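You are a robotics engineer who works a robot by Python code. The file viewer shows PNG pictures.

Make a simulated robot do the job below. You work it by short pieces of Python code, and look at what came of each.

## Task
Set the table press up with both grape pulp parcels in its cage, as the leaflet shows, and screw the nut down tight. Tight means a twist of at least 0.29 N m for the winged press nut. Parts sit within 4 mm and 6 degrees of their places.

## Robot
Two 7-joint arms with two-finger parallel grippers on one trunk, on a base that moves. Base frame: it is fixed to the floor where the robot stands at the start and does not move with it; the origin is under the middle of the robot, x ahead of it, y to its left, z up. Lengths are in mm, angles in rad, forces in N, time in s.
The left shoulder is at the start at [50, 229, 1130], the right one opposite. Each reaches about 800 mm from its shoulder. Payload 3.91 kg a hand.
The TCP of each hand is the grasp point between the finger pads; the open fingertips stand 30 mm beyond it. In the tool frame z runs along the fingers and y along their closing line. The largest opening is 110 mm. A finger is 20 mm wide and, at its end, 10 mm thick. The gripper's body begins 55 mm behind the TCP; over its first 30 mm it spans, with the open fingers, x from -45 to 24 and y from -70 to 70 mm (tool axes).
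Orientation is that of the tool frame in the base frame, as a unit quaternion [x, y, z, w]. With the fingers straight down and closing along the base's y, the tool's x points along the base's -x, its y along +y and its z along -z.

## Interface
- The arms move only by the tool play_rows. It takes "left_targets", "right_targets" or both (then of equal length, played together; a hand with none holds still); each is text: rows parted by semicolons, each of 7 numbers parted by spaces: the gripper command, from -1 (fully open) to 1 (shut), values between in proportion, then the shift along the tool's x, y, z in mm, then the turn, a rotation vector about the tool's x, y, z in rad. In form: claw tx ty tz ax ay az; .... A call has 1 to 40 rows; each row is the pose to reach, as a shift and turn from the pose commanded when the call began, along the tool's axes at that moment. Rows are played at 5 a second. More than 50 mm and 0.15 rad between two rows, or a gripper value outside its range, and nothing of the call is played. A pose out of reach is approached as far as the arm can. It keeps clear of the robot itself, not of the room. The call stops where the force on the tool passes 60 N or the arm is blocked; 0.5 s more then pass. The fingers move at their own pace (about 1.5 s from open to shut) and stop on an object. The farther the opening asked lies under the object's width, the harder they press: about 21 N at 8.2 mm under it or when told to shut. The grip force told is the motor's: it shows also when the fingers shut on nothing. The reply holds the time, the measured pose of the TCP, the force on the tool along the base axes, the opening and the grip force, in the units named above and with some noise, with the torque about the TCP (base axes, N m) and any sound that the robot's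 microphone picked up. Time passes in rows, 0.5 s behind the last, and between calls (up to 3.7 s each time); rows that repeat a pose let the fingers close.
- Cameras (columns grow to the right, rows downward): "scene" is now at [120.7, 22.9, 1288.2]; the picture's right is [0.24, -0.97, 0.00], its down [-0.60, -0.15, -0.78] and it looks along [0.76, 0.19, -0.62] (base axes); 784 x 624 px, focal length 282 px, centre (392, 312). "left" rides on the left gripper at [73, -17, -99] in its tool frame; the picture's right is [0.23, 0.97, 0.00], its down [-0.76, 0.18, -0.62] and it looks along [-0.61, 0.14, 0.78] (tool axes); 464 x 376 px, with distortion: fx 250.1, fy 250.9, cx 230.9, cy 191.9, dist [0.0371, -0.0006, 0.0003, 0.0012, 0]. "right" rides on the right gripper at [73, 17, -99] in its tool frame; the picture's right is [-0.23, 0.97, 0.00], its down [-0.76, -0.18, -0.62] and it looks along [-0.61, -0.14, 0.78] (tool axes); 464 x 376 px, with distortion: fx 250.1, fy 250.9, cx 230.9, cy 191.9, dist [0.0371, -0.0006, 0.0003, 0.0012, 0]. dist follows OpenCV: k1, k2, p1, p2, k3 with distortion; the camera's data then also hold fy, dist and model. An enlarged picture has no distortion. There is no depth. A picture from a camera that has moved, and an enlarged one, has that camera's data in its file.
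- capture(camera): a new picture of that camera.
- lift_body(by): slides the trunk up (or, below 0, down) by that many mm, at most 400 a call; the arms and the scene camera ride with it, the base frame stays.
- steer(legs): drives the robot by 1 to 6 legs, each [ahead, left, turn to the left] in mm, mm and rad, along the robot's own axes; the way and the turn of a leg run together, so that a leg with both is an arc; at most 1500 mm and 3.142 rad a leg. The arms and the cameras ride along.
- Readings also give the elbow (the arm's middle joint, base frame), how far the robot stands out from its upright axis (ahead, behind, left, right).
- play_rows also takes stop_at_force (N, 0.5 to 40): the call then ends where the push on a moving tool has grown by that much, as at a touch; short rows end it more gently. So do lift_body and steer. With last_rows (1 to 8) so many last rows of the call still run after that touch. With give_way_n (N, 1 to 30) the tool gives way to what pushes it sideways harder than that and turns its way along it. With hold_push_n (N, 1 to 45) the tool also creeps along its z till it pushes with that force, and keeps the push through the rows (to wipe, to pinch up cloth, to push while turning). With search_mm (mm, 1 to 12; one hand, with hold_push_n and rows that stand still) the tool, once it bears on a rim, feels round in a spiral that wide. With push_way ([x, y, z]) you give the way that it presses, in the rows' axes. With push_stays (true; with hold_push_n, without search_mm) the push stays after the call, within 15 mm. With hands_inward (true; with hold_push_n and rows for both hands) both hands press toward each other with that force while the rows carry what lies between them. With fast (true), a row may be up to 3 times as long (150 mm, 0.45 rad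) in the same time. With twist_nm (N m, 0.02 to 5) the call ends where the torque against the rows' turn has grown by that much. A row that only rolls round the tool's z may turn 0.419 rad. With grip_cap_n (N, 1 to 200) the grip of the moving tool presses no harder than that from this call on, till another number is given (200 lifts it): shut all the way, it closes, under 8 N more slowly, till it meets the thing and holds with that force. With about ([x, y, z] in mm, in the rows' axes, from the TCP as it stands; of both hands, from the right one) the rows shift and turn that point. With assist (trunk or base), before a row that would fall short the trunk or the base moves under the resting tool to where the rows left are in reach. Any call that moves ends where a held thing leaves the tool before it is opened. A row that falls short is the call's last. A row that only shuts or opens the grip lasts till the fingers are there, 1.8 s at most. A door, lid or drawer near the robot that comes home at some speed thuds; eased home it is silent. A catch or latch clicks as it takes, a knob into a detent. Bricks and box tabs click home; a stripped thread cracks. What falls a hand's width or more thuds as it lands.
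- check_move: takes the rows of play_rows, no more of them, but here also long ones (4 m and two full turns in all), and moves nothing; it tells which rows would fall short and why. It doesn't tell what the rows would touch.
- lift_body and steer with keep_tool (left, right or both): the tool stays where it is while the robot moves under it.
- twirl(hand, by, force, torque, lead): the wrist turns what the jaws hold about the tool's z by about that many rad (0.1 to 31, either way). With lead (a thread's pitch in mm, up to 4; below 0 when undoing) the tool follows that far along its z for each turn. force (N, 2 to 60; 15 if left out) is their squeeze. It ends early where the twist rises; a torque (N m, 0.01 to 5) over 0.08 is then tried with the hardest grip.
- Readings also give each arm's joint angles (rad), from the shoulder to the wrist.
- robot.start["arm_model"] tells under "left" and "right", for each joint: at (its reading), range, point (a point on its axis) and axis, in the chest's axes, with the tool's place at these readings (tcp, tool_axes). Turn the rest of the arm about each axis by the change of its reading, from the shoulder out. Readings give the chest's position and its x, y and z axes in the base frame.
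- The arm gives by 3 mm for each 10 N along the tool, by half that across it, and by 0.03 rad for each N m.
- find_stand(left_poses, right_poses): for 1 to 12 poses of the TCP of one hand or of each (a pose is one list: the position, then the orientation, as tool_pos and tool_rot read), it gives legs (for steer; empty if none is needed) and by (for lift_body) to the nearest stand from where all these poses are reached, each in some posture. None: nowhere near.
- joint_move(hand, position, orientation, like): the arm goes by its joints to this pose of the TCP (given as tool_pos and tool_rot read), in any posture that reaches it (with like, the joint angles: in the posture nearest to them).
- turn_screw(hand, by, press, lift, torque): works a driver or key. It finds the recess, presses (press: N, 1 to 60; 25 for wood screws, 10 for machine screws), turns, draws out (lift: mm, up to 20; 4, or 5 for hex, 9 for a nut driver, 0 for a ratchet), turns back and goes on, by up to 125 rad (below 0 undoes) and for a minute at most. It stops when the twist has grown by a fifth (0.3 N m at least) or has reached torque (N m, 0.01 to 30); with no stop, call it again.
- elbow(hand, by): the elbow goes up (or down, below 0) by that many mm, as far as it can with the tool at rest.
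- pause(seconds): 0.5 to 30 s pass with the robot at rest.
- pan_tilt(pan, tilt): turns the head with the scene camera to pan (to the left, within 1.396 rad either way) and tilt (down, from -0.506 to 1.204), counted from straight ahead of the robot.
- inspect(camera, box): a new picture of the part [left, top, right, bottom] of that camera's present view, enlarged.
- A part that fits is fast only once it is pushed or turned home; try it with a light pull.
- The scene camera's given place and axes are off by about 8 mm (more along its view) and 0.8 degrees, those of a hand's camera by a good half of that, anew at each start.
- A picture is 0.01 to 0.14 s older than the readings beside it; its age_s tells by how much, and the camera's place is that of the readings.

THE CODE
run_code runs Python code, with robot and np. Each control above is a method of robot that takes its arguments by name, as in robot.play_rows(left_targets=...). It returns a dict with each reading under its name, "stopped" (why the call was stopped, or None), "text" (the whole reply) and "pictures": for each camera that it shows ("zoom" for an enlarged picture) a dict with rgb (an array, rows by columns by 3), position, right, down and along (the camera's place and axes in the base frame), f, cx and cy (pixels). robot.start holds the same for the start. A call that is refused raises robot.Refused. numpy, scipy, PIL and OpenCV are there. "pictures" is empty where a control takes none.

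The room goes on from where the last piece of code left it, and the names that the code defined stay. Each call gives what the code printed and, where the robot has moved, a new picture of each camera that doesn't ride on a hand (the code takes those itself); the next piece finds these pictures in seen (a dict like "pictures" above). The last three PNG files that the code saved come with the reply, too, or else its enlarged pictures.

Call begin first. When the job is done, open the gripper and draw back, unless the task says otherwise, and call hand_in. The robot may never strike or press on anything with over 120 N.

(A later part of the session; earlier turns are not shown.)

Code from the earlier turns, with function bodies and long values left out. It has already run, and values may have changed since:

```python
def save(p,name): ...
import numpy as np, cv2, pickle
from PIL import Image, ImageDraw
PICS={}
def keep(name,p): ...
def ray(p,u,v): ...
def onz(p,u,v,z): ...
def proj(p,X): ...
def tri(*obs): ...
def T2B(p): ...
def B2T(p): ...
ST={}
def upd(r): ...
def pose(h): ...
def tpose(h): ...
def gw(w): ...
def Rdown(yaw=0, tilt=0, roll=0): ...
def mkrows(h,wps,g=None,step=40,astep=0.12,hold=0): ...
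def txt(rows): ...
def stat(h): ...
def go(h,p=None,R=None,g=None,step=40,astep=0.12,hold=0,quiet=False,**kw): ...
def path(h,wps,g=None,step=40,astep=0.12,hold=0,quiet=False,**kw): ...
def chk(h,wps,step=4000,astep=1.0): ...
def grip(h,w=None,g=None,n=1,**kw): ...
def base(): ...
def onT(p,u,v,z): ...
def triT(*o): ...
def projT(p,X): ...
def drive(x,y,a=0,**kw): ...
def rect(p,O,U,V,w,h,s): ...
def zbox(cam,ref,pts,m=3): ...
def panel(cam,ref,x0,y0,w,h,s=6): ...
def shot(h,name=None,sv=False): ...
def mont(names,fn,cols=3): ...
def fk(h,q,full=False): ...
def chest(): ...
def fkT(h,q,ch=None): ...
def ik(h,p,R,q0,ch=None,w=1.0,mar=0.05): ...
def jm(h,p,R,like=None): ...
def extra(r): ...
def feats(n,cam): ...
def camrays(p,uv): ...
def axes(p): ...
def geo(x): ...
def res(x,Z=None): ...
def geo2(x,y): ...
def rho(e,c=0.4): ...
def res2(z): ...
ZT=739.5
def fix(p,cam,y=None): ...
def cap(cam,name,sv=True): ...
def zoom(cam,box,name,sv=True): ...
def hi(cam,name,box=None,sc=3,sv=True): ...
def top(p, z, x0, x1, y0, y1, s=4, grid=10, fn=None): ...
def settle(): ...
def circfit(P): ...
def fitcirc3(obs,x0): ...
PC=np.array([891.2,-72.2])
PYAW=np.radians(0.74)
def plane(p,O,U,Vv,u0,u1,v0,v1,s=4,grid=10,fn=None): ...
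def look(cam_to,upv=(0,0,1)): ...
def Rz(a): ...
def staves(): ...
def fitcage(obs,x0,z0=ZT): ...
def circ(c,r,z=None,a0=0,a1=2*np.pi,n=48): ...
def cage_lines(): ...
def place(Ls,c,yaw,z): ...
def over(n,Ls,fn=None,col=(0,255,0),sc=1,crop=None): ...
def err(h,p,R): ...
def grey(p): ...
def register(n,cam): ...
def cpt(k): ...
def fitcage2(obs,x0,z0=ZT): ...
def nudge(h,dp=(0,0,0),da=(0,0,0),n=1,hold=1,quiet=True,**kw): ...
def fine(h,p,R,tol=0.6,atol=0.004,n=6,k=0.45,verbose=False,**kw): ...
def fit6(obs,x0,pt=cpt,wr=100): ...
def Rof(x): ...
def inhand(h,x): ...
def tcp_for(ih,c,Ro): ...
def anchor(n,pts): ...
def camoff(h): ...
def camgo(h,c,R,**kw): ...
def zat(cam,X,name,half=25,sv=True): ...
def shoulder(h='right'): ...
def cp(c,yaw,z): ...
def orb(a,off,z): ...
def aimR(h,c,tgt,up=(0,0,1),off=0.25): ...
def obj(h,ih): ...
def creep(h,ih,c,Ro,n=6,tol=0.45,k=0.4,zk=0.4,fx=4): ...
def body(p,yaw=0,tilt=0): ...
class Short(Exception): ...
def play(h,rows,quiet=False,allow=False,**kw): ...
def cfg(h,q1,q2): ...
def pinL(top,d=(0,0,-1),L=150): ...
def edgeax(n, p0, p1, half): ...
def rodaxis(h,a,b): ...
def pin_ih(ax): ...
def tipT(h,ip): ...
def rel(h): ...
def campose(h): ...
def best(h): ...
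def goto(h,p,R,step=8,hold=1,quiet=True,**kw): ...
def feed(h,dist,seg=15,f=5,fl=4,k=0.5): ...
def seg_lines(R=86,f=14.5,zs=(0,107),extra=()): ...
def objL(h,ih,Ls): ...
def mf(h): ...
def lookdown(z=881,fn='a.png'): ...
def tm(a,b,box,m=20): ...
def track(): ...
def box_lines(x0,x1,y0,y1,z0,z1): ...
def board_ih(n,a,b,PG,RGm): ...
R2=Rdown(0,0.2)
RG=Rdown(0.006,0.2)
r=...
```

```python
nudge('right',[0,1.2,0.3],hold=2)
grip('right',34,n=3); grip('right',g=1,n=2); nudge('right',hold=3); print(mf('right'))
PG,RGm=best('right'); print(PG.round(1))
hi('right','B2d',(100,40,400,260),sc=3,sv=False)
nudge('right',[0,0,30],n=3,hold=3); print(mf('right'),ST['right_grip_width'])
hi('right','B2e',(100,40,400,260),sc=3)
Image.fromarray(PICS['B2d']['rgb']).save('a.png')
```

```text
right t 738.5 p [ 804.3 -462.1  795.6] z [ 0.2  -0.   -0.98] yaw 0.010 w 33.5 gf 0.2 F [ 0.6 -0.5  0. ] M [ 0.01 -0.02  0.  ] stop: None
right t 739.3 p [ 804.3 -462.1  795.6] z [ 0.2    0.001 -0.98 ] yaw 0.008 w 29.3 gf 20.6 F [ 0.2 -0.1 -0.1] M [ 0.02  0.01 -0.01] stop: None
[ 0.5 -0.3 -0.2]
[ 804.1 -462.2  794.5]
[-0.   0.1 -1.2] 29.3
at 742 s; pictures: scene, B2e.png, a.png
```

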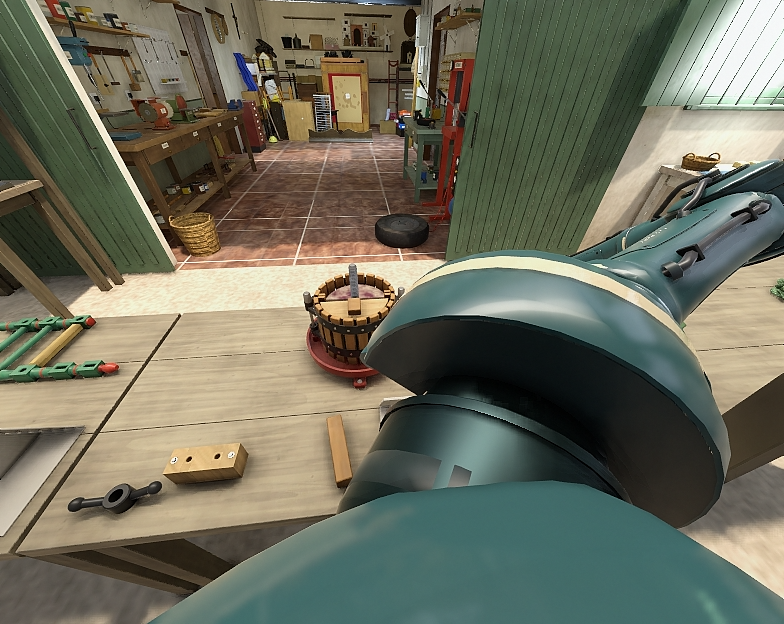

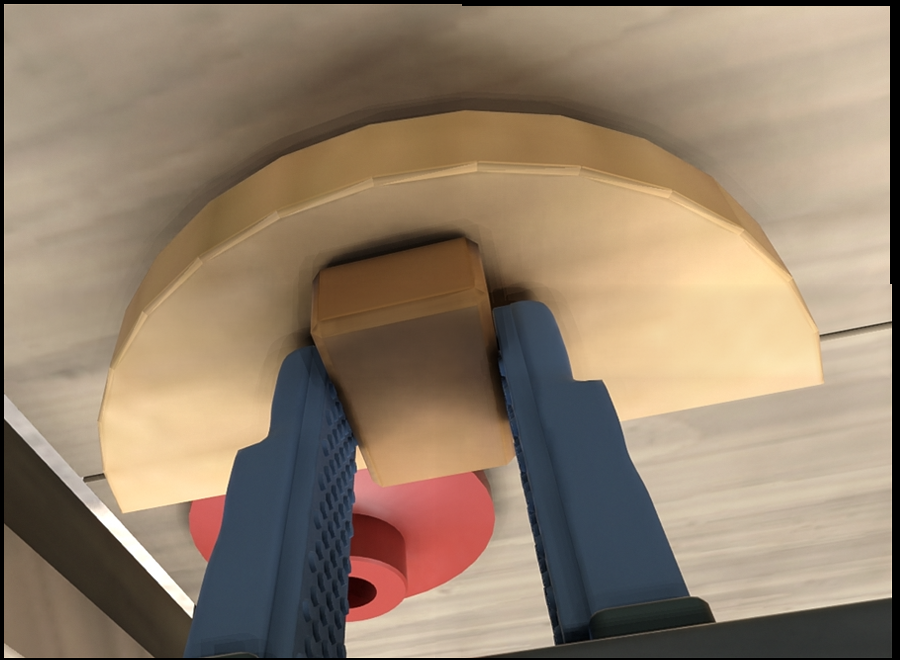

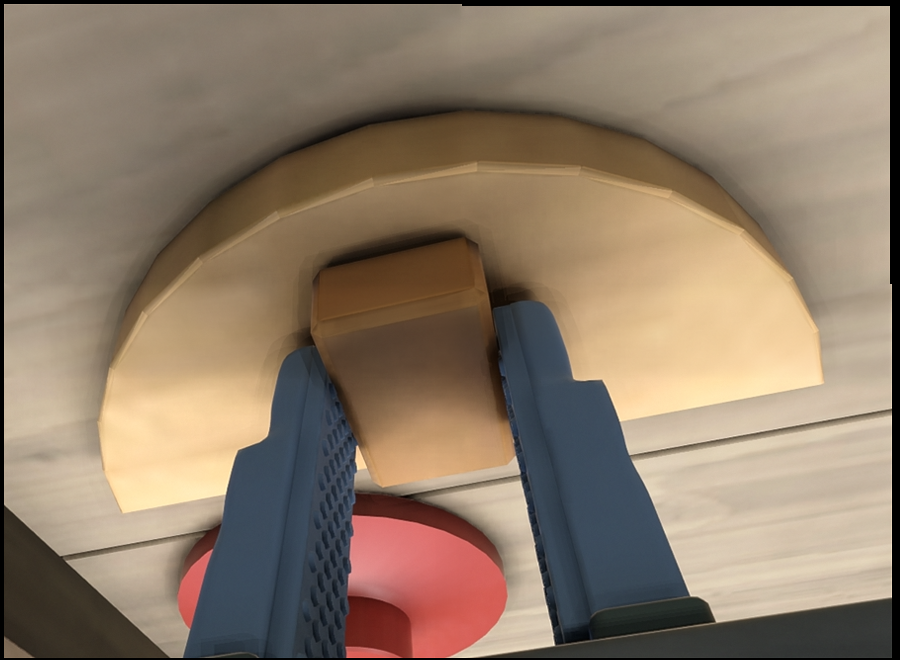

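```python
def board_ih2(n,a,b,PG,RGm,z=757.8,off=13.0):
    A=onT(n,*a,z); B=onT(n,*b,z); d=B-A; yaw=np.arctan2(d[1],d[0])+np.pi/2; c=(A+B)[:2]/2-off*np.array([np.cos(yaw),np.sin(yaw)])
    print('chord',np.linalg.norm(d).round(1),c.round(1),np.degrees(yaw).round(2)); ih=(RGm.T@(np.r_[c,ZT]-PG),RGm.T@Rz(yaw)); print(ih[0]); return ih
IH2=board_ih2('B2d',(122,512),(823,383),PG,RGm)
print(PC,PYAW)
pT,RTt=tcp_for(IH2,[PC[0]+0.7,PC[1],890],Rz(PYAW)); print(pT,RTt.round(3))
go('right',[830,-440,880],R2,quiet=True); base()
go('right',[880,-380,980],R2,quiet=True); base()
go('right',[930,-290,1030],R2); base(); print(ST['right_joint angles'])
chk('right',[([950,-260,1040],Rdown(1.0,0.2)),([960,-220,1050],Rdown(2.0,0.2)),([965,-160,1050],Rdown(2.8,0.2)),([965,-72,1050],RTt),(pT+[0,0,60],RTt),(pT,RTt)])
```

```text
chord 168.3 [ 858.2 -461.9] 180.38
[-42.023  -0.166  64.721]
[891.2 -72.2] 0.012915436464758038
[945.986 -71.628 945.038] [[ 0.98   0.014 -0.199]
 [ 0.014 -1.    -0.003]
 [-0.199 -0.    -0.98 ]]
base T [ 214.9 -113.5] hd 0.998 chest z 1181.9 out [414.0, 295.0, 570.0, 736.0] travel [-402.0, 101.0] elb [-125.  298. 1264.] [ 562. -467. 1257.]
base T [ 214.9 -113.5] hd 0.998 chest z 1181.9 out [414.0, 295.0, 570.0, 744.0] travel [-402.0, 101.0] elb [-125.  298. 1264.] [ 573. -457. 1283.]
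right t 744.6 p [ 929.9 -290.2 1029. ] z [ 0.202  0.    -0.979] yaw -0.002 w 29.3 gf 21.5 F [ 0.7  0.7 -1.2] M [0.02 0.05 0.02] stop: None
base T [ 214.9 -113.5] hd 0.998 chest z 1181.9 out [414.0, 295.0, 570.0, 739.0] travel [-402.0, 101.0] elb [-125.  298. 1264.] [ 627. -422. 1270.]
[0.833, 2.037, -1.124, 1.522, 1.789, -1.187, 0.555]
right hand would fall short: row 5, 6, 7 (row 5: joint 5, 7 at its end (1 is at the shoulder); short by 7.0 mm and 0.454 rad; another posture of the arm reaches the last pose; with assist the robot looks for a place from which the rows are in reach)
at 745 s; pictures: scene
```

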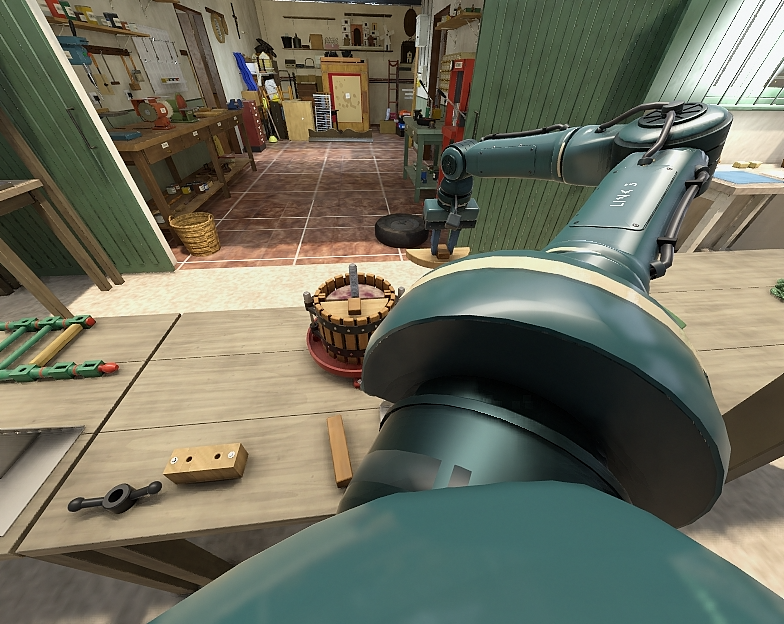

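```python
for sg in (1,-1):
    q=np.array(ST['right_joint angles'])
    for p,R in [([950,-260,1040],Rdown(sg*1.0,0.2)),([960,-220,1050],Rdown(sg*2.0,0.2)),([965,-160,1050],Rdown(sg*2.8,0.2)),([965,-72,1020],RTt),(pT+[0,0,60],RTt),(pT,RTt)]:
        q,e1,e2=ik('right',np.array(p,float),R,q,w=3); print(sg,q.round(2),round(e1,1),round(e2,3),fkT('right',q)[2][3].round())
    chk('right',[([950,-260,1030],Rdown(sg*1.0,0.2)),([960,-230,1020],Rdown(sg*2.0,0.2)),([965,-200,1010],Rdown(sg*2.8,0.2)),([965,-72,1005],RTt),(pT+[0,0,50],RTt),(pT,RTt)])
```

```text
1 [ 0.95  1.89 -1.07  1.32  1.88 -1.35 -0.55] 0.0 0.0 [ 653. -409. 1237.]
1 [ 1.05  1.63 -0.9   1.05  1.72 -1.71 -1.54] 0.1 0.0 [ 697. -360. 1193.]
1 [ 1.3   1.35 -0.94  0.87  1.44 -1.94 -2.28] 0.1 0.0 [ 730. -288. 1171.]
1 [ 1.36  1.11 -1.01  0.74  1.34 -1.92 -2.56] 0.0 0.0 [ 743. -216. 1160.]
1 [ 1.25  1.19 -1.    0.92  1.44 -1.88 -2.45] 0.0 0.0 [ 740. -242. 1152.]
1 [ 1.12  1.18 -1.01  0.9   1.48 -1.74 -2.47] 0.0 0.0 [ 737. -243. 1134.]
right hand would fall short: row 5, 6, 7 (row 5: joint 5, 7 at its end (1 is at the shoulder); short by 10.0 mm and 0.454 rad; another posture of the arm reaches the last pose; with assist the robot looks for a place from which the rows are in reach)
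-1 [ 0.75  1.81 -0.84  1.36  1.56 -1.54  1.63] 0.0 0.0 [ 674. -386. 1234.]
-1 [-0.31  1.96 -0.14  1.07  2.01 -1.53  2.49] 0.2 0.0 [ 705. -307. 1286.]
-1 [-0.79  2.25 -0.33  0.78  2.81 -1.49  2.95] 9.2 0.043 [ 720. -203. 1302.]
-1 [-1.1   2.21  0.02  0.47  2.81 -1.62  2.95] 66.0 0.367 [ 737. -186. 1247.]
-1 [-1.1   2.19  0.02  0.53  2.81 -1.58  2.95] 70.7 0.38 [ 738. -190. 1246.]
-1 [-1.1   2.13  0.03  0.73  2.81 -1.35  2.95] 67.5 0.395 [ 739. -209. 1238.]
right hand would fall short: row 4, 5, 6 (row 4: joint 5, 7 at its end (1 is at the shoulder); short by 108.0 mm and 0.297 rad; another posture of the arm reaches the last pose; with assist the robot looks for a place from which the rows are in reach)
at 745 s; pictures: scene
```

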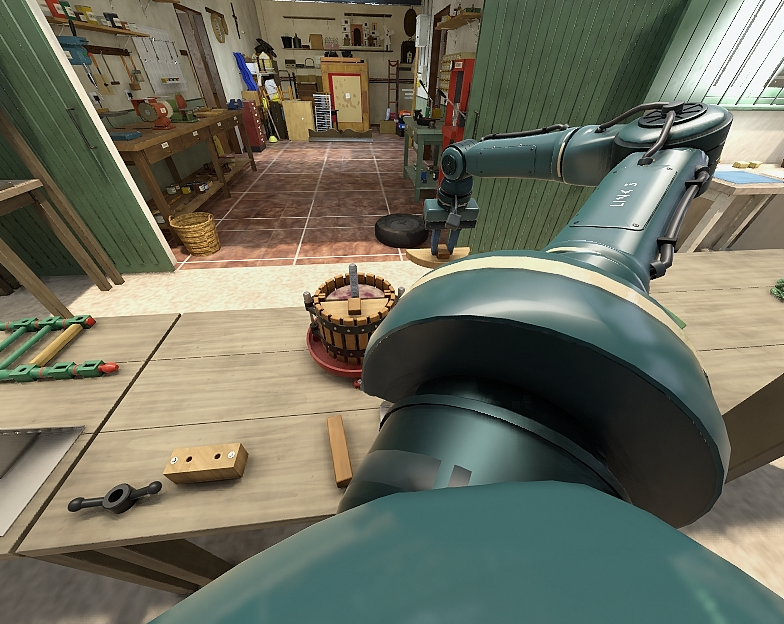

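```python
path('right',[([950,-280,1030],Rdown(1.0,0.2)),([960,-270,1020],Rdown(2.0,0.2))]); base(); print(ST['right_joint angles'])
chk('right',[([965,-230,1010],Rdown(2.8,0.2)),([965,-200,1010],RTt),([965,-72,1005],RTt),(pT+[0,0,50],RTt),(pT,RTt)])
```

```text
right t 748.5 p [ 960.5 -267.  1021.8] z [-0.088  0.175 -0.981] yaw 2.006 w 29.3 gf 20.8 F [-0.2  0.1 -1.6] M [ 0.01 -0.01  0.  ] stop: None
base T [ 214.9 -113.5] hd 0.998 chest z 1181.9 out [415.0, 295.0, 570.0, 805.0] travel [-402.0, 101.0] elb [-125.  298. 1264.] [ 686. -378. 1206.]
[0.991, 1.71, -1.035, 1.011, 1.852, -1.604, -1.681]
every row is in reach
at 749 s; pictures: scene
```

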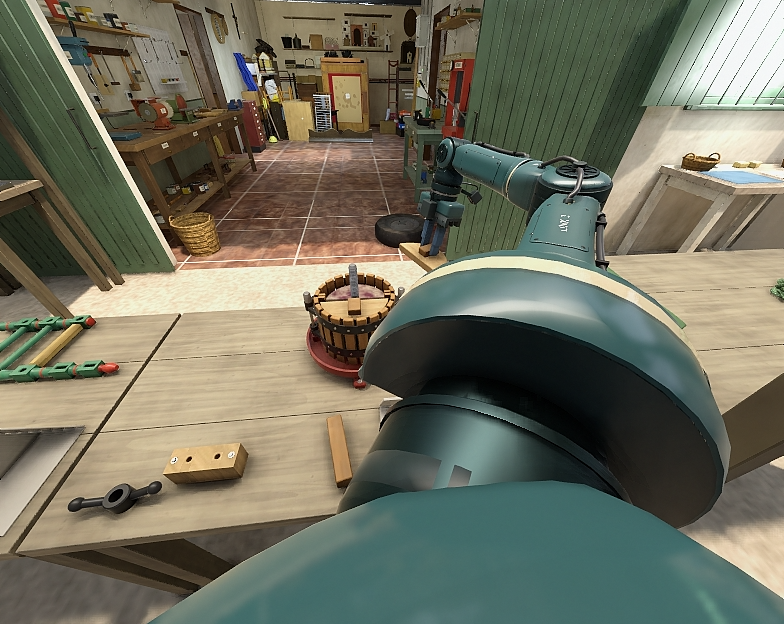

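```python
path('right',[([965,-260,1015],Rdown(2.8,0.2)),([965,-250,1010],RTt)],quiet=True)
go('right',[965,-72,1005],RTt,step=25,hold=2); base(); print(ST['right_joint angles'])
goto('right',pT+[0,0,48],RTt,step=6,hold=2,stop_at_force=4)
hi('right','B2f',(70,40,420,270),sc=3)
hi('scene','S1',(290,215,420,360),sc=6)
```

```text
right t 753.5 p [ 965.3  -71.7 1008.4] z [-0.198  0.    -0.98 ] yaw -3.131 w 29.3 gf 21.3 F [ 0.6 -0.1 -2. ] M [ 0.01 -0.01  0.  ] stop: None
base T [ 214.9 -113.5] hd 0.998 chest z 1180.0 out [512.0, 295.0, 570.0, 723.0] travel [-402.0, 101.0] elb [-121.  296. 1264.] [ 742. -216. 1151.]
[1.316, 1.115, -0.976, 0.749, 1.337, -1.899, -2.555]
  goto right [945.3 -72.6 990.5] err [0.7 0.9 2.5] [-0.003  0.003 -0.005] F [-0.1 -0.4 -1.8]
at 755 s; pictures: scene, B2f.png, S1.png
```

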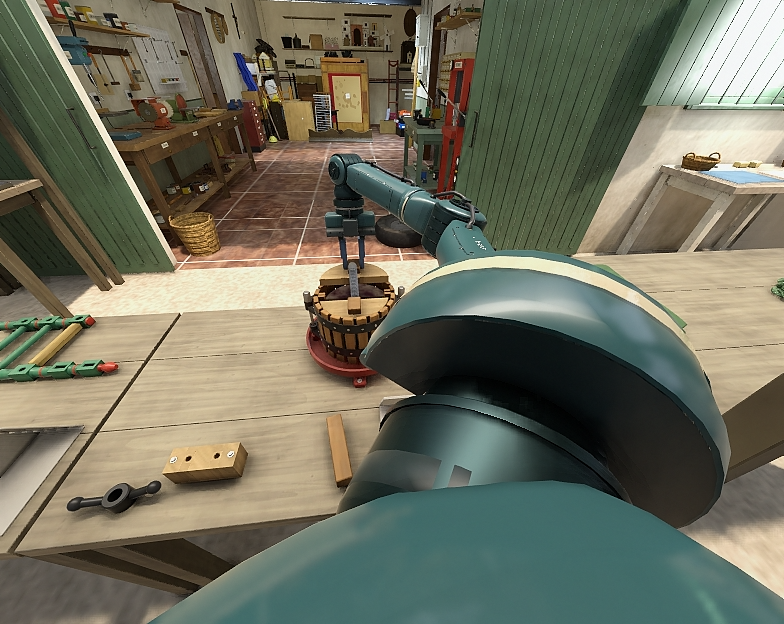

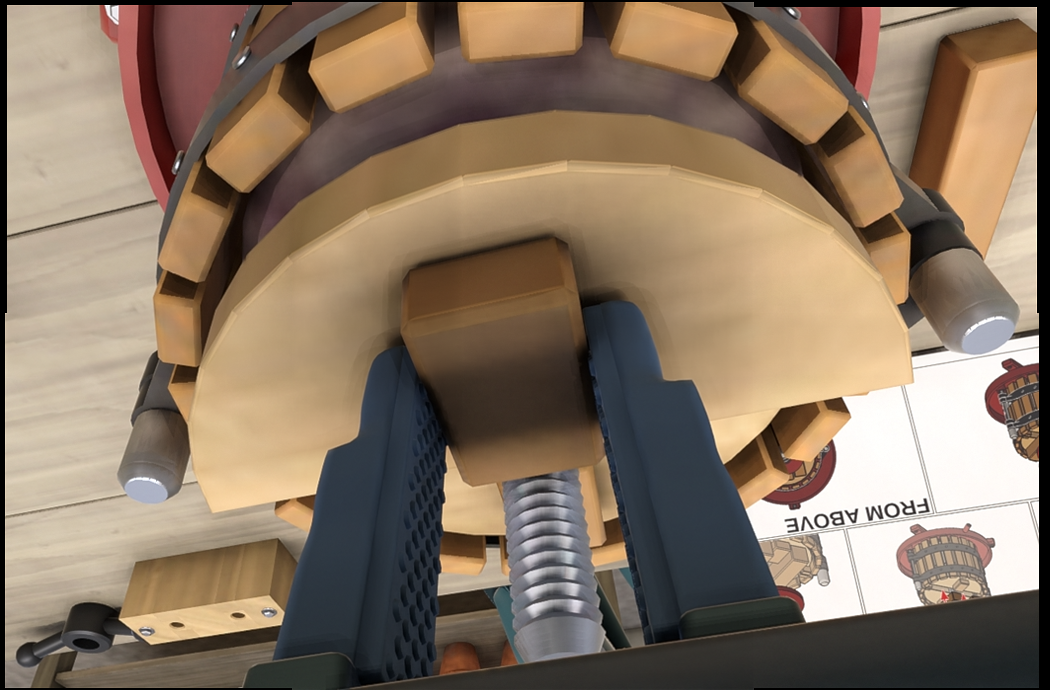

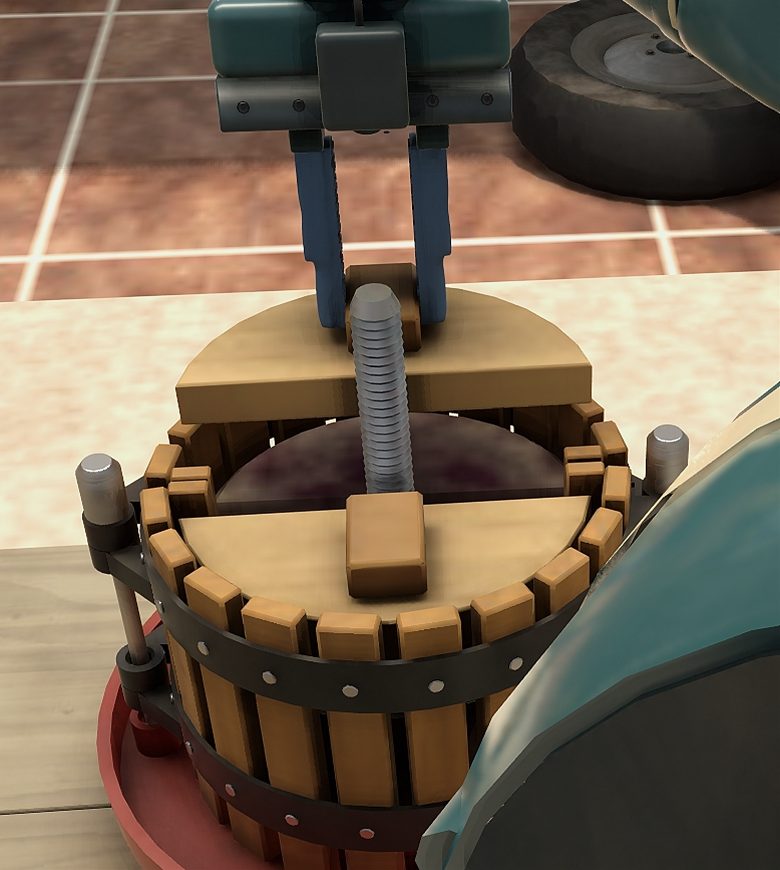

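```python
nudge('right',[0.6,0.9,-11],n=4,hold=2,stop_at_force=3); print(best('right')[0].round(1))
hi('right','B2g',(70,40,420,270),sc=3,sv=False)
zb=best('right')[0][2]-55.0
print(zb)
im=top('B2g',919.7,870,1005,-200,55,s=4.5)
def drawT(im,L,x1,y1,s,col=(0,255,0)):
    uv=np.c_[(y1-L[:,1])*s,(x1-L[:,0])*s]; cv2.polylines(im,[(uv*16).astype(np.int32)],False,col,1,cv2.LINE_AA,4)
th=np.linspace(0,2*np.pi,100)
drawT(im,np.c_[PC[0]+90*np.cos(th),PC[1]+90*np.sin(th)],1005,55,4.5)
A=onT('B2g',212,512,zb+18.3); Bc=onT('B2g',913,383,zb+18.3); print(A,Bc,(A+Bc)/2,np.linalg.norm(A-Bc),np.degrees(np.arctan2(-(A-Bc)[0],(A-Bc)[1])))
print(onT('B2g',556,110,zb))
Image.fromarray(im).save('a.png')
hi('scene','S1',(300,255,410,335),sc=6)
```

```text
[945.8 -71.9 979.7]
924.6824895952187
[903.848  11.096 942.982] [ 906.913 -157.798  942.982] [905.381 -73.351 942.982] 168.92261131827863 1.039626739000648
[976.705 -89.503 924.682]
at 757 s; pictures: scene, a.png, S1.png
```

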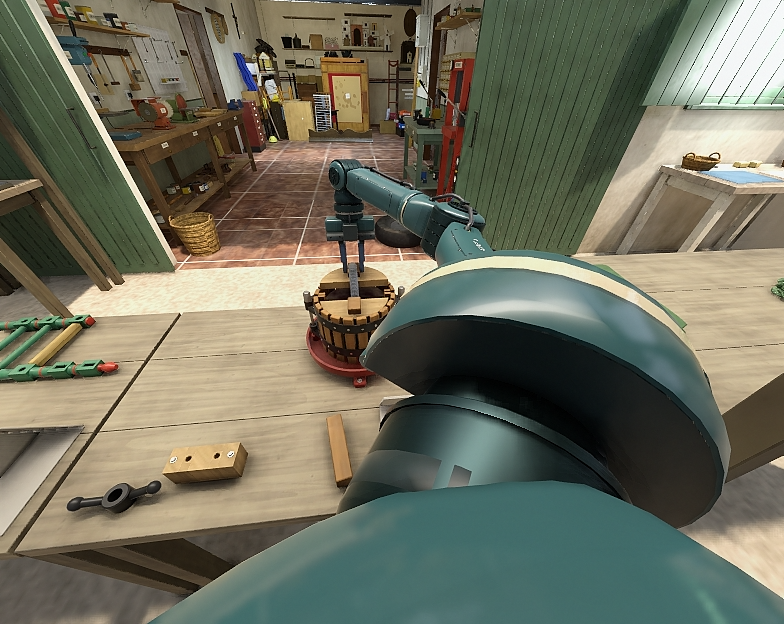

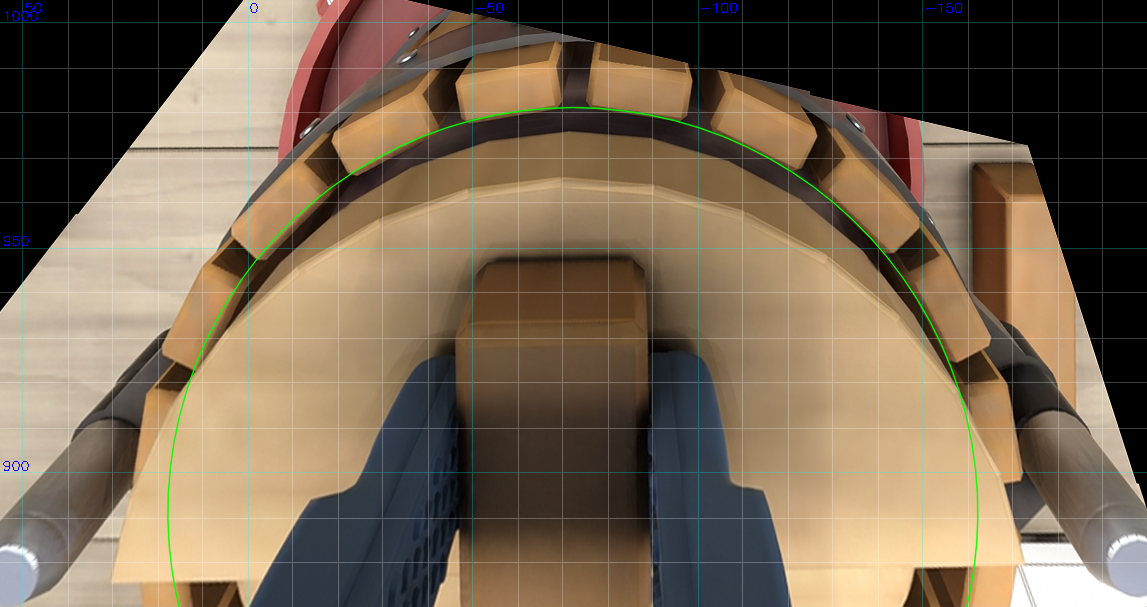

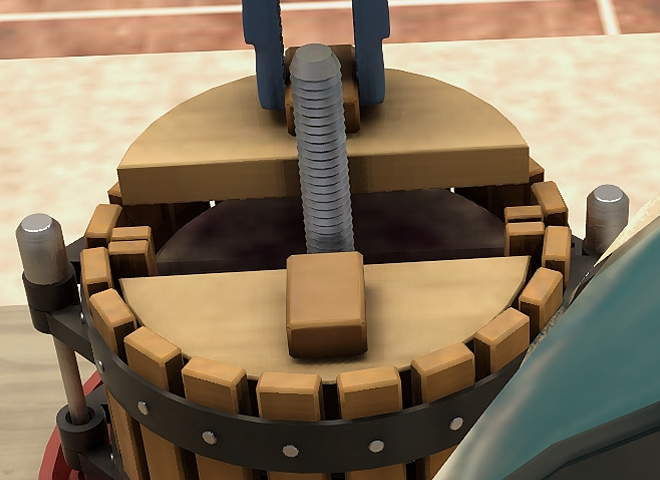

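```python
nudge('right',[-0.3,-0.5,0],hold=1)
feed('right',40,seg=10,f=4)
print(best('right')[0].round(1))
hi('scene','S1',(300,255,410,335),sc=6); hi('right','B2h',(70,40,420,270),sc=3)
```

```text
10 [944.7 -73.3 968.9] [ 0.  -0.2 -1.7] [-0.   -0.01  0.01]
20 [946.2 -72.2 958.8] [ 0.2  0.1 -1.5] [-0.03 -0.01 -0.02]
30 [945.6 -71.7 950.2] [ 0.2  0.2 -1.4] [-0.01  0.    0.  ]
right t 762.6 p [946.5 -71.6 947.3] z [-0.196 -0.001 -0.981] yaw -3.122 w 29.3 gf 21.0 F [-0.8  0.4 -0.9] M [0.03 0.03 0.01] stop: stopped in row 4 (right hand): the force on the tool changed by as much as was asked; the commanded pose now lies on the row's line, as far along as the tool got
  >> stopped in row 4 (right hand): the force on the tool changed by as much as was asked; the commanded pose now lies on the row's line, as far along as the tool got
40 [946.5 -71.6 947.3] [-0.8  0.4 -0.9] [0.03 0.03 0.01]
[946.1 -71.8 946.2]
at 763 s; pictures: scene, S1.png, B2h.png
```

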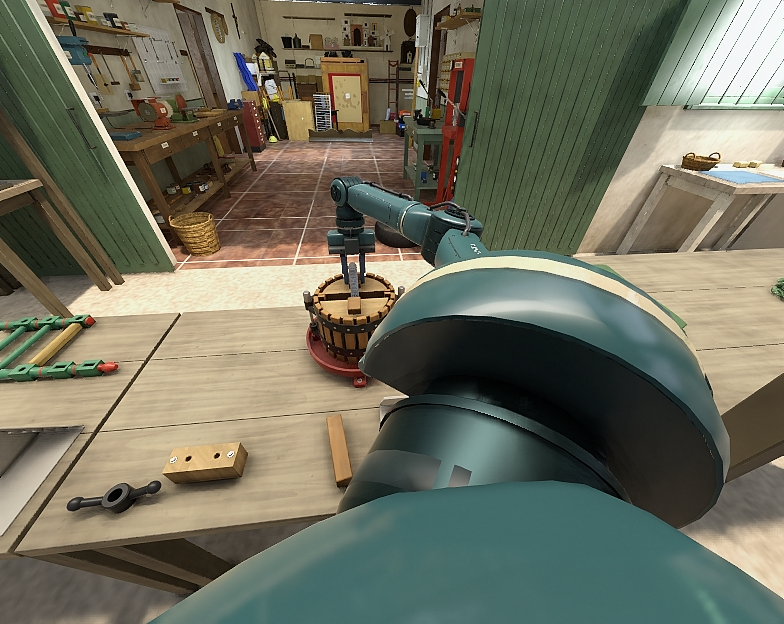

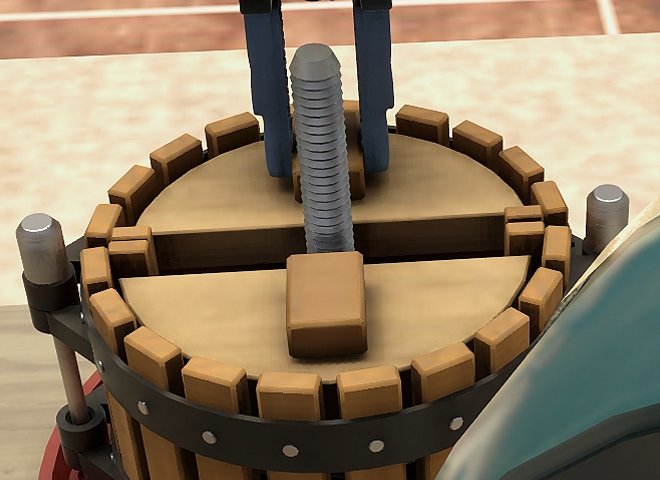

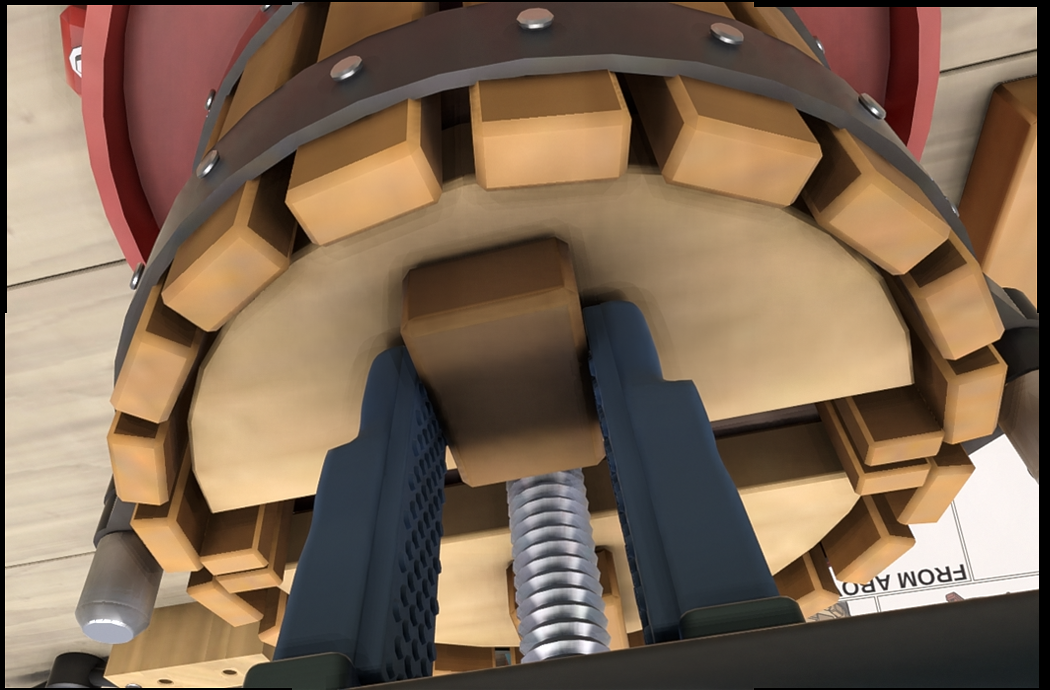

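```python
nudge('right',[0,0,-0.8],hold=3); print(mf('right'))
grip('right',34,n=2); grip('right',50,n=2)
TB2=best('right')
nudge('right',[4,0,30],n=4,hold=0,stop_at_force=5)
go('right',[965,-72,1040],RTt,quiet=True); base()
path('right',[([930,-90,1070],Rdown(2.2,0.1)),([900,-90,1085],Rdown(1.0,0.0))],g=-1); print(ST['right_joint angles'])
lookdown(908); base(); print(ST['right_joint angles'])
hi('scene','S1',(300,255,410,335),sc=6)
```

```text
[-0.   0.9 -0.5]
right t 764.3 p [945.7 -72.9 945.5] z [-0.196 -0.001 -0.981] yaw -3.124 w 33.3 gf 0.0 F [0.7 0.6 0.2] M [0.01 0.03 0.02] stop: None
right t 765.1 p [945.7 -72.9 945.5] z [-0.196 -0.003 -0.981] yaw -3.121 w 50.5 gf 0.0 F [ 0.6  0.3 -0.4] M [0. 0. 0.] stop: None
base T [ 214.9 -113.5] hd 0.998 chest z 1180.0 out [513.0, 295.0, 570.0, 721.0] travel [-400.0, 103.0] elb [-121.  296. 1264.] [ 744. -212. 1162.]
right t 771.8 p [ 902.6  -91.2 1084.7] z [-0.005 -0.009 -1.   ] yaw 1.005 w 110.1 gf 0.0 F [ 0.5 -0.3  0.2] M [-0.03  0.03  0.03] stop: None
[1.14, 1.41, -0.761, 1.415, 1.436, -1.946, -0.054]
base T [ 214.9 -113.6] hd 0.998 chest z 1185.2 out [499.0, 295.0, 570.0, 645.0] travel [-404.0, 99.0] elb [-123.  299. 1264.] [ 731. -244. 1250.]
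[2.124, 1.169, -2.005, 0.953, 1.855, -2.021, 0.548]
at 775 s; pictures: scene, a.png, S1.png
```

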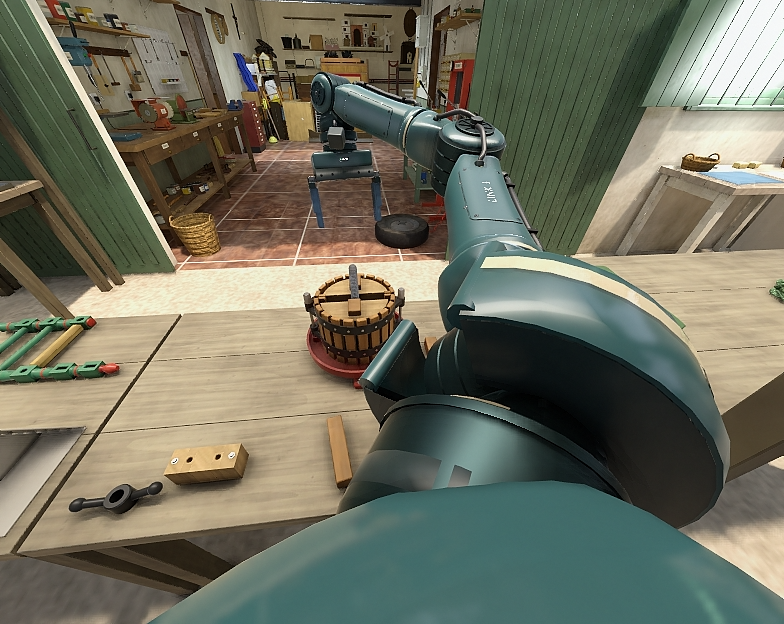

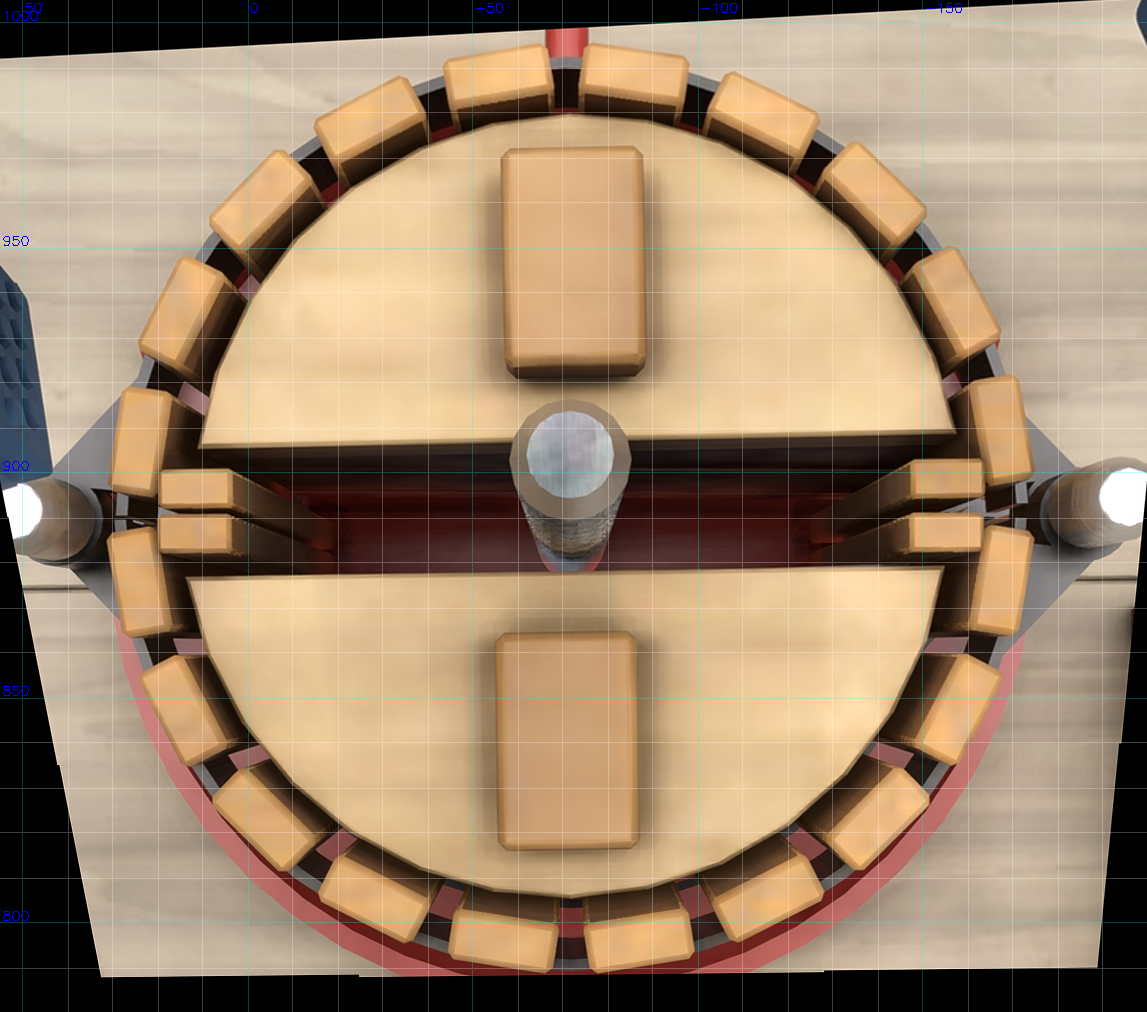

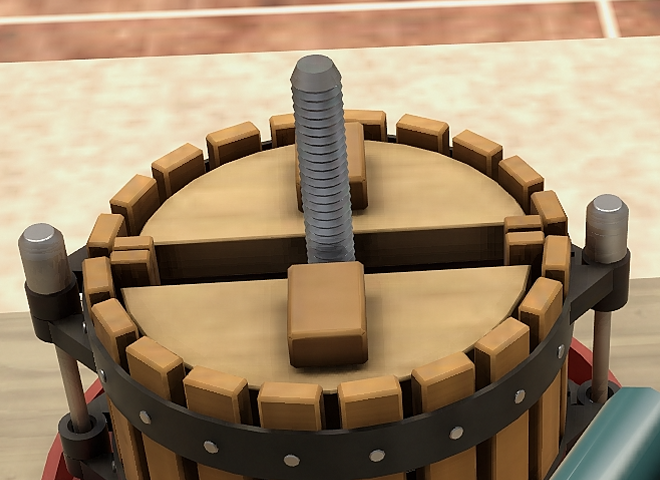

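```python
RB=Rdown(0.021,0)
go('right',[945,-72.5,1075],RB,g=gw(52),quiet=True); print(ST['right_joint angles'])
go('right',[945,-72.5,1000],RB,step=20,hold=2,stop_at_force=5); 
goto('right',[944,-72.5,970],RB,step=6,stop_at_force=4)
hi('right','a',(70,0,420,270),sc=3)
hi('scene','S1',(300,215,410,335),sc=6)
```

```text
[2.098, 1.304, -2.004, 1.18, 1.655, -1.695, 0.822]
right t 780.2 p [946.2 -71.5 999.9] z [-0.002 -0.002 -1.   ] yaw 0.021 w 52.6 gf 0.1 F [ 0.4  0.7 -0.1] M [ 0.    0.01 -0.02] stop: None
  goto right [946.  -73.2 969.5] err [-2.   0.7  0.5] [ 0.    -0.002 -0.   ] F [-0.7  0.2  0.8]
at 782 s; pictures: scene, a.png, S1.png
```

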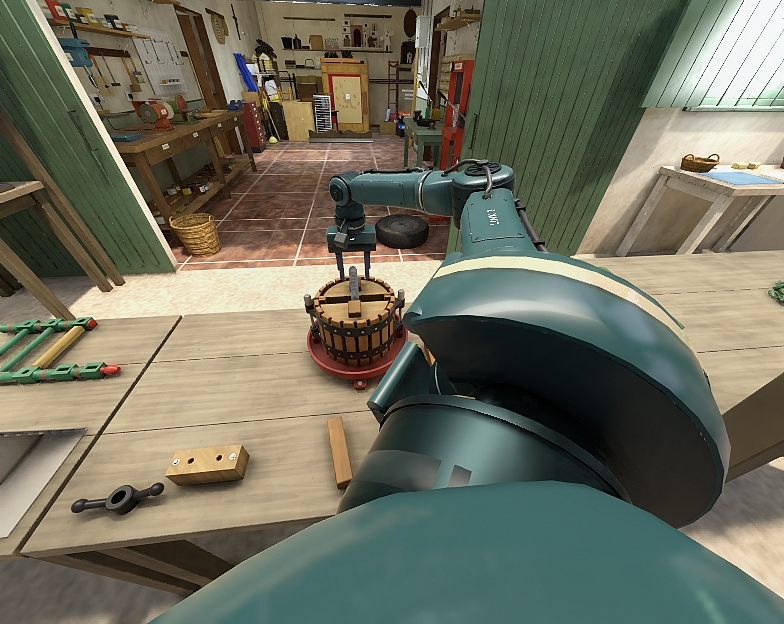

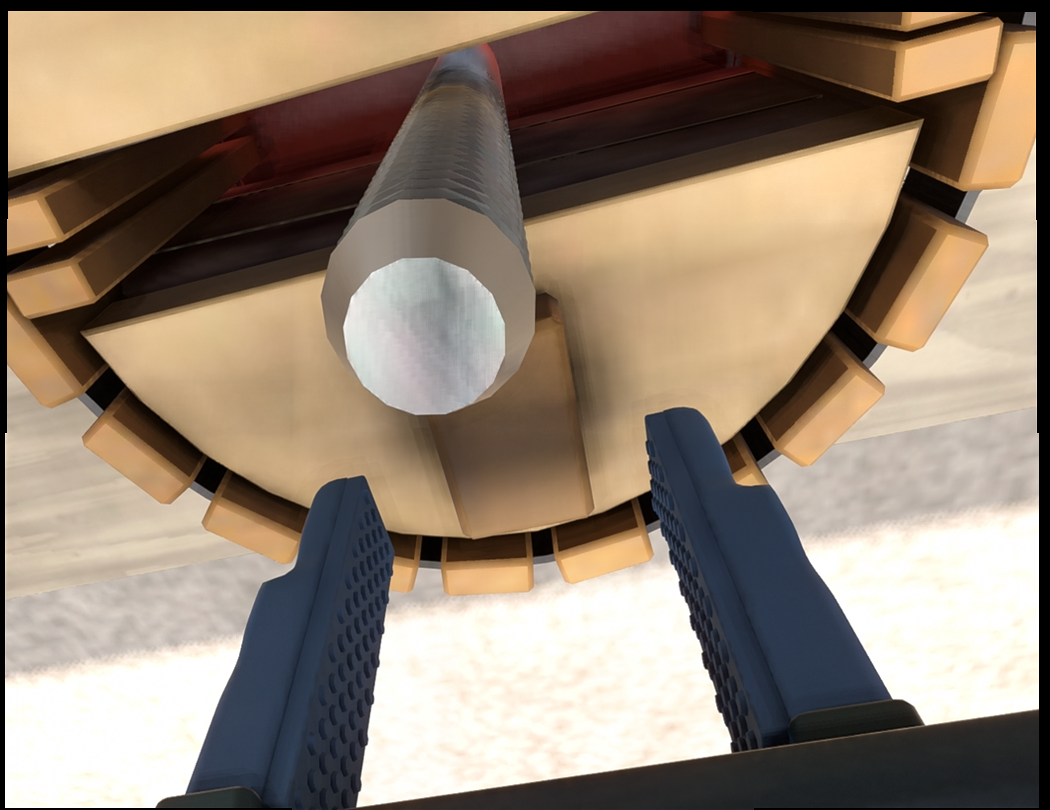

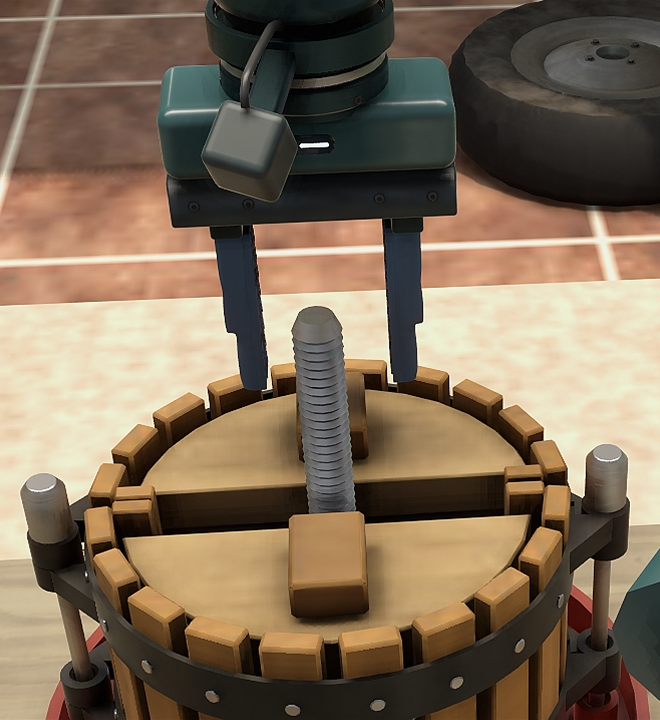

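```python
PICS['B2i']=PICS['a']
for uv in [(82,333),(921,121)]: print(onT('B2i',*uv,908.5).round(1))
print(onT('B2i',424,336,1001).round(1), onT('B2i',96,301,919.7).round(1), onT('B2i',897,99,919.7).round(1))
nudge('right',[-3,0,-25],n=6,hold=1,stop_at_force=4); print(best('right')[0].round(1),ST['stopped'])
grip('right',34,n=2); grip('right',g=1,n=2); nudge('right',hold=3); print(mf('right'))
nudge('right',[0,0,2.5],n=2,hold=3); print(mf('right'))
hi('right','a',(70,0,420,270),sc=3)
```

```text
[ 907.8 -157.3  908.5]
[904.4  10.8 908.5]
[ 890.5  -71.9 1001. ] [ 899.8 -144.4  919.7] [897.7   1.3 919.7]
[943.7 -74.5 944.2] None
right t 784.5 p [943.8 -74.5 944.6] z [ 0.001  0.006 -1.   ] yaw 0.019 w 34.5 gf 0.1 F [ 0.5  0.6 -0.6] M [-0.01 -0.03  0.02] stop: None
right t 785.2 p [943.7 -74.1 944.6] z [ 0.001  0.006 -1.   ] yaw 0.019 w 29.8 gf 20.4 F [-0.8  0.4  0.2] M [ 0.01 -0.01  0.02] stop: None
[-0.6  1.  -0. ]
[-0.3  0.1 -1.4]
at 787 s; pictures: scene, a.png
```

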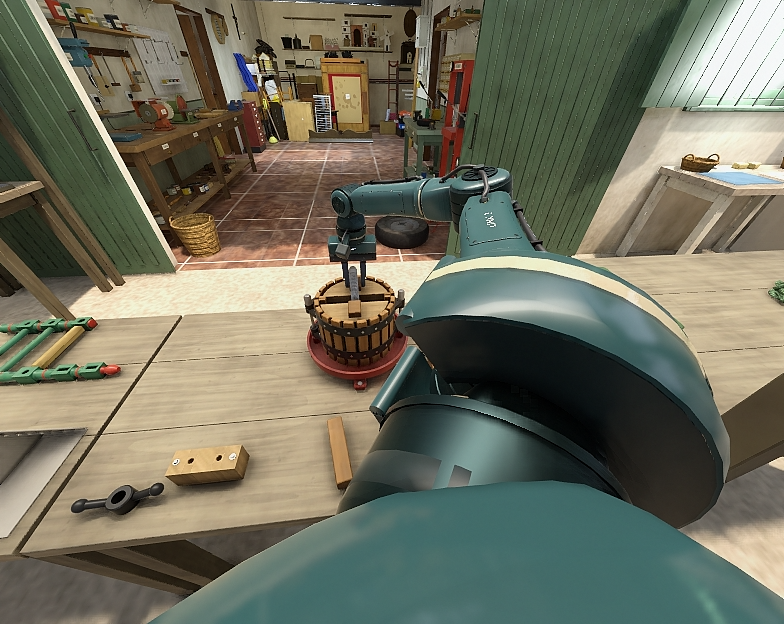

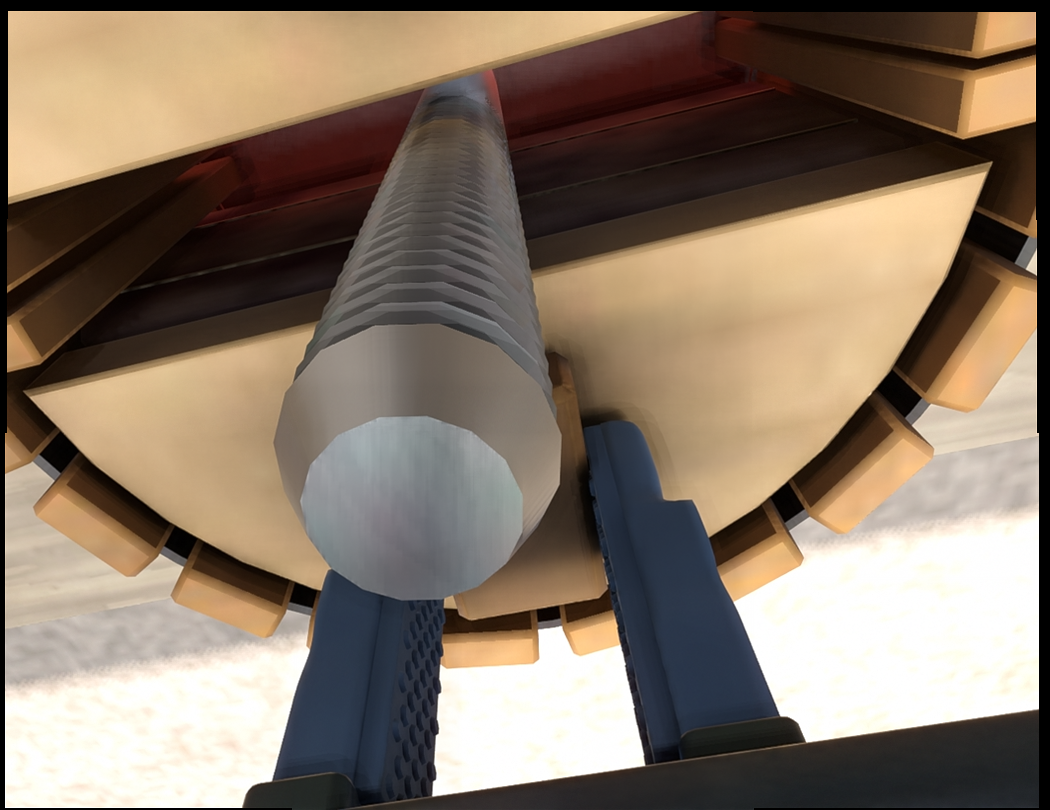

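```python
PICS['B2j']=PICS['a']
A=onT('B2j',24,391,910.5); Bc=onT('B2j',992,163,910.5); S=onT('B2j',412,508,1001); F=onT('B2j',962,138,919.7)
print(A.round(1),Bc.round(1),((A+Bc)/2).round(1),np.linalg.norm(A-Bc),np.degrees(np.arctan2((A-Bc)[0],-(A-Bc)[1])),S.round(1),F.round(1))
m=(A+Bc)/2; d=np.array([S[0]+13.3-m[0],S[1]+0.17-m[1],0]); print(d)
d=np.clip(d,-3,3)
nudge('right',d,[0,0,-0.004],n=3,hold=2,stop_at_force=3); print(B2T(ST['right_ft_force']),ST['stopped'])
nudge('right',[0,0,-2.5],n=3,hold=3); print(mf('right'))
hi('right','a',(70,0,420,270),sc=3)
```

```text
[ 907.4 -157.8  910.5] [905.5  10.1 910.5] [906.4 -73.8 910.5] 167.9146424227402 0.6407390447195249 [ 891.   -72.6 1001. ] [898.4   0.2 919.7]
[-2.114  1.406  0.   ]
[-0.804  0.055 -0.8  ] None
[-0.2 -0.2  0. ]
at 790 s; pictures: scene, a.png
```

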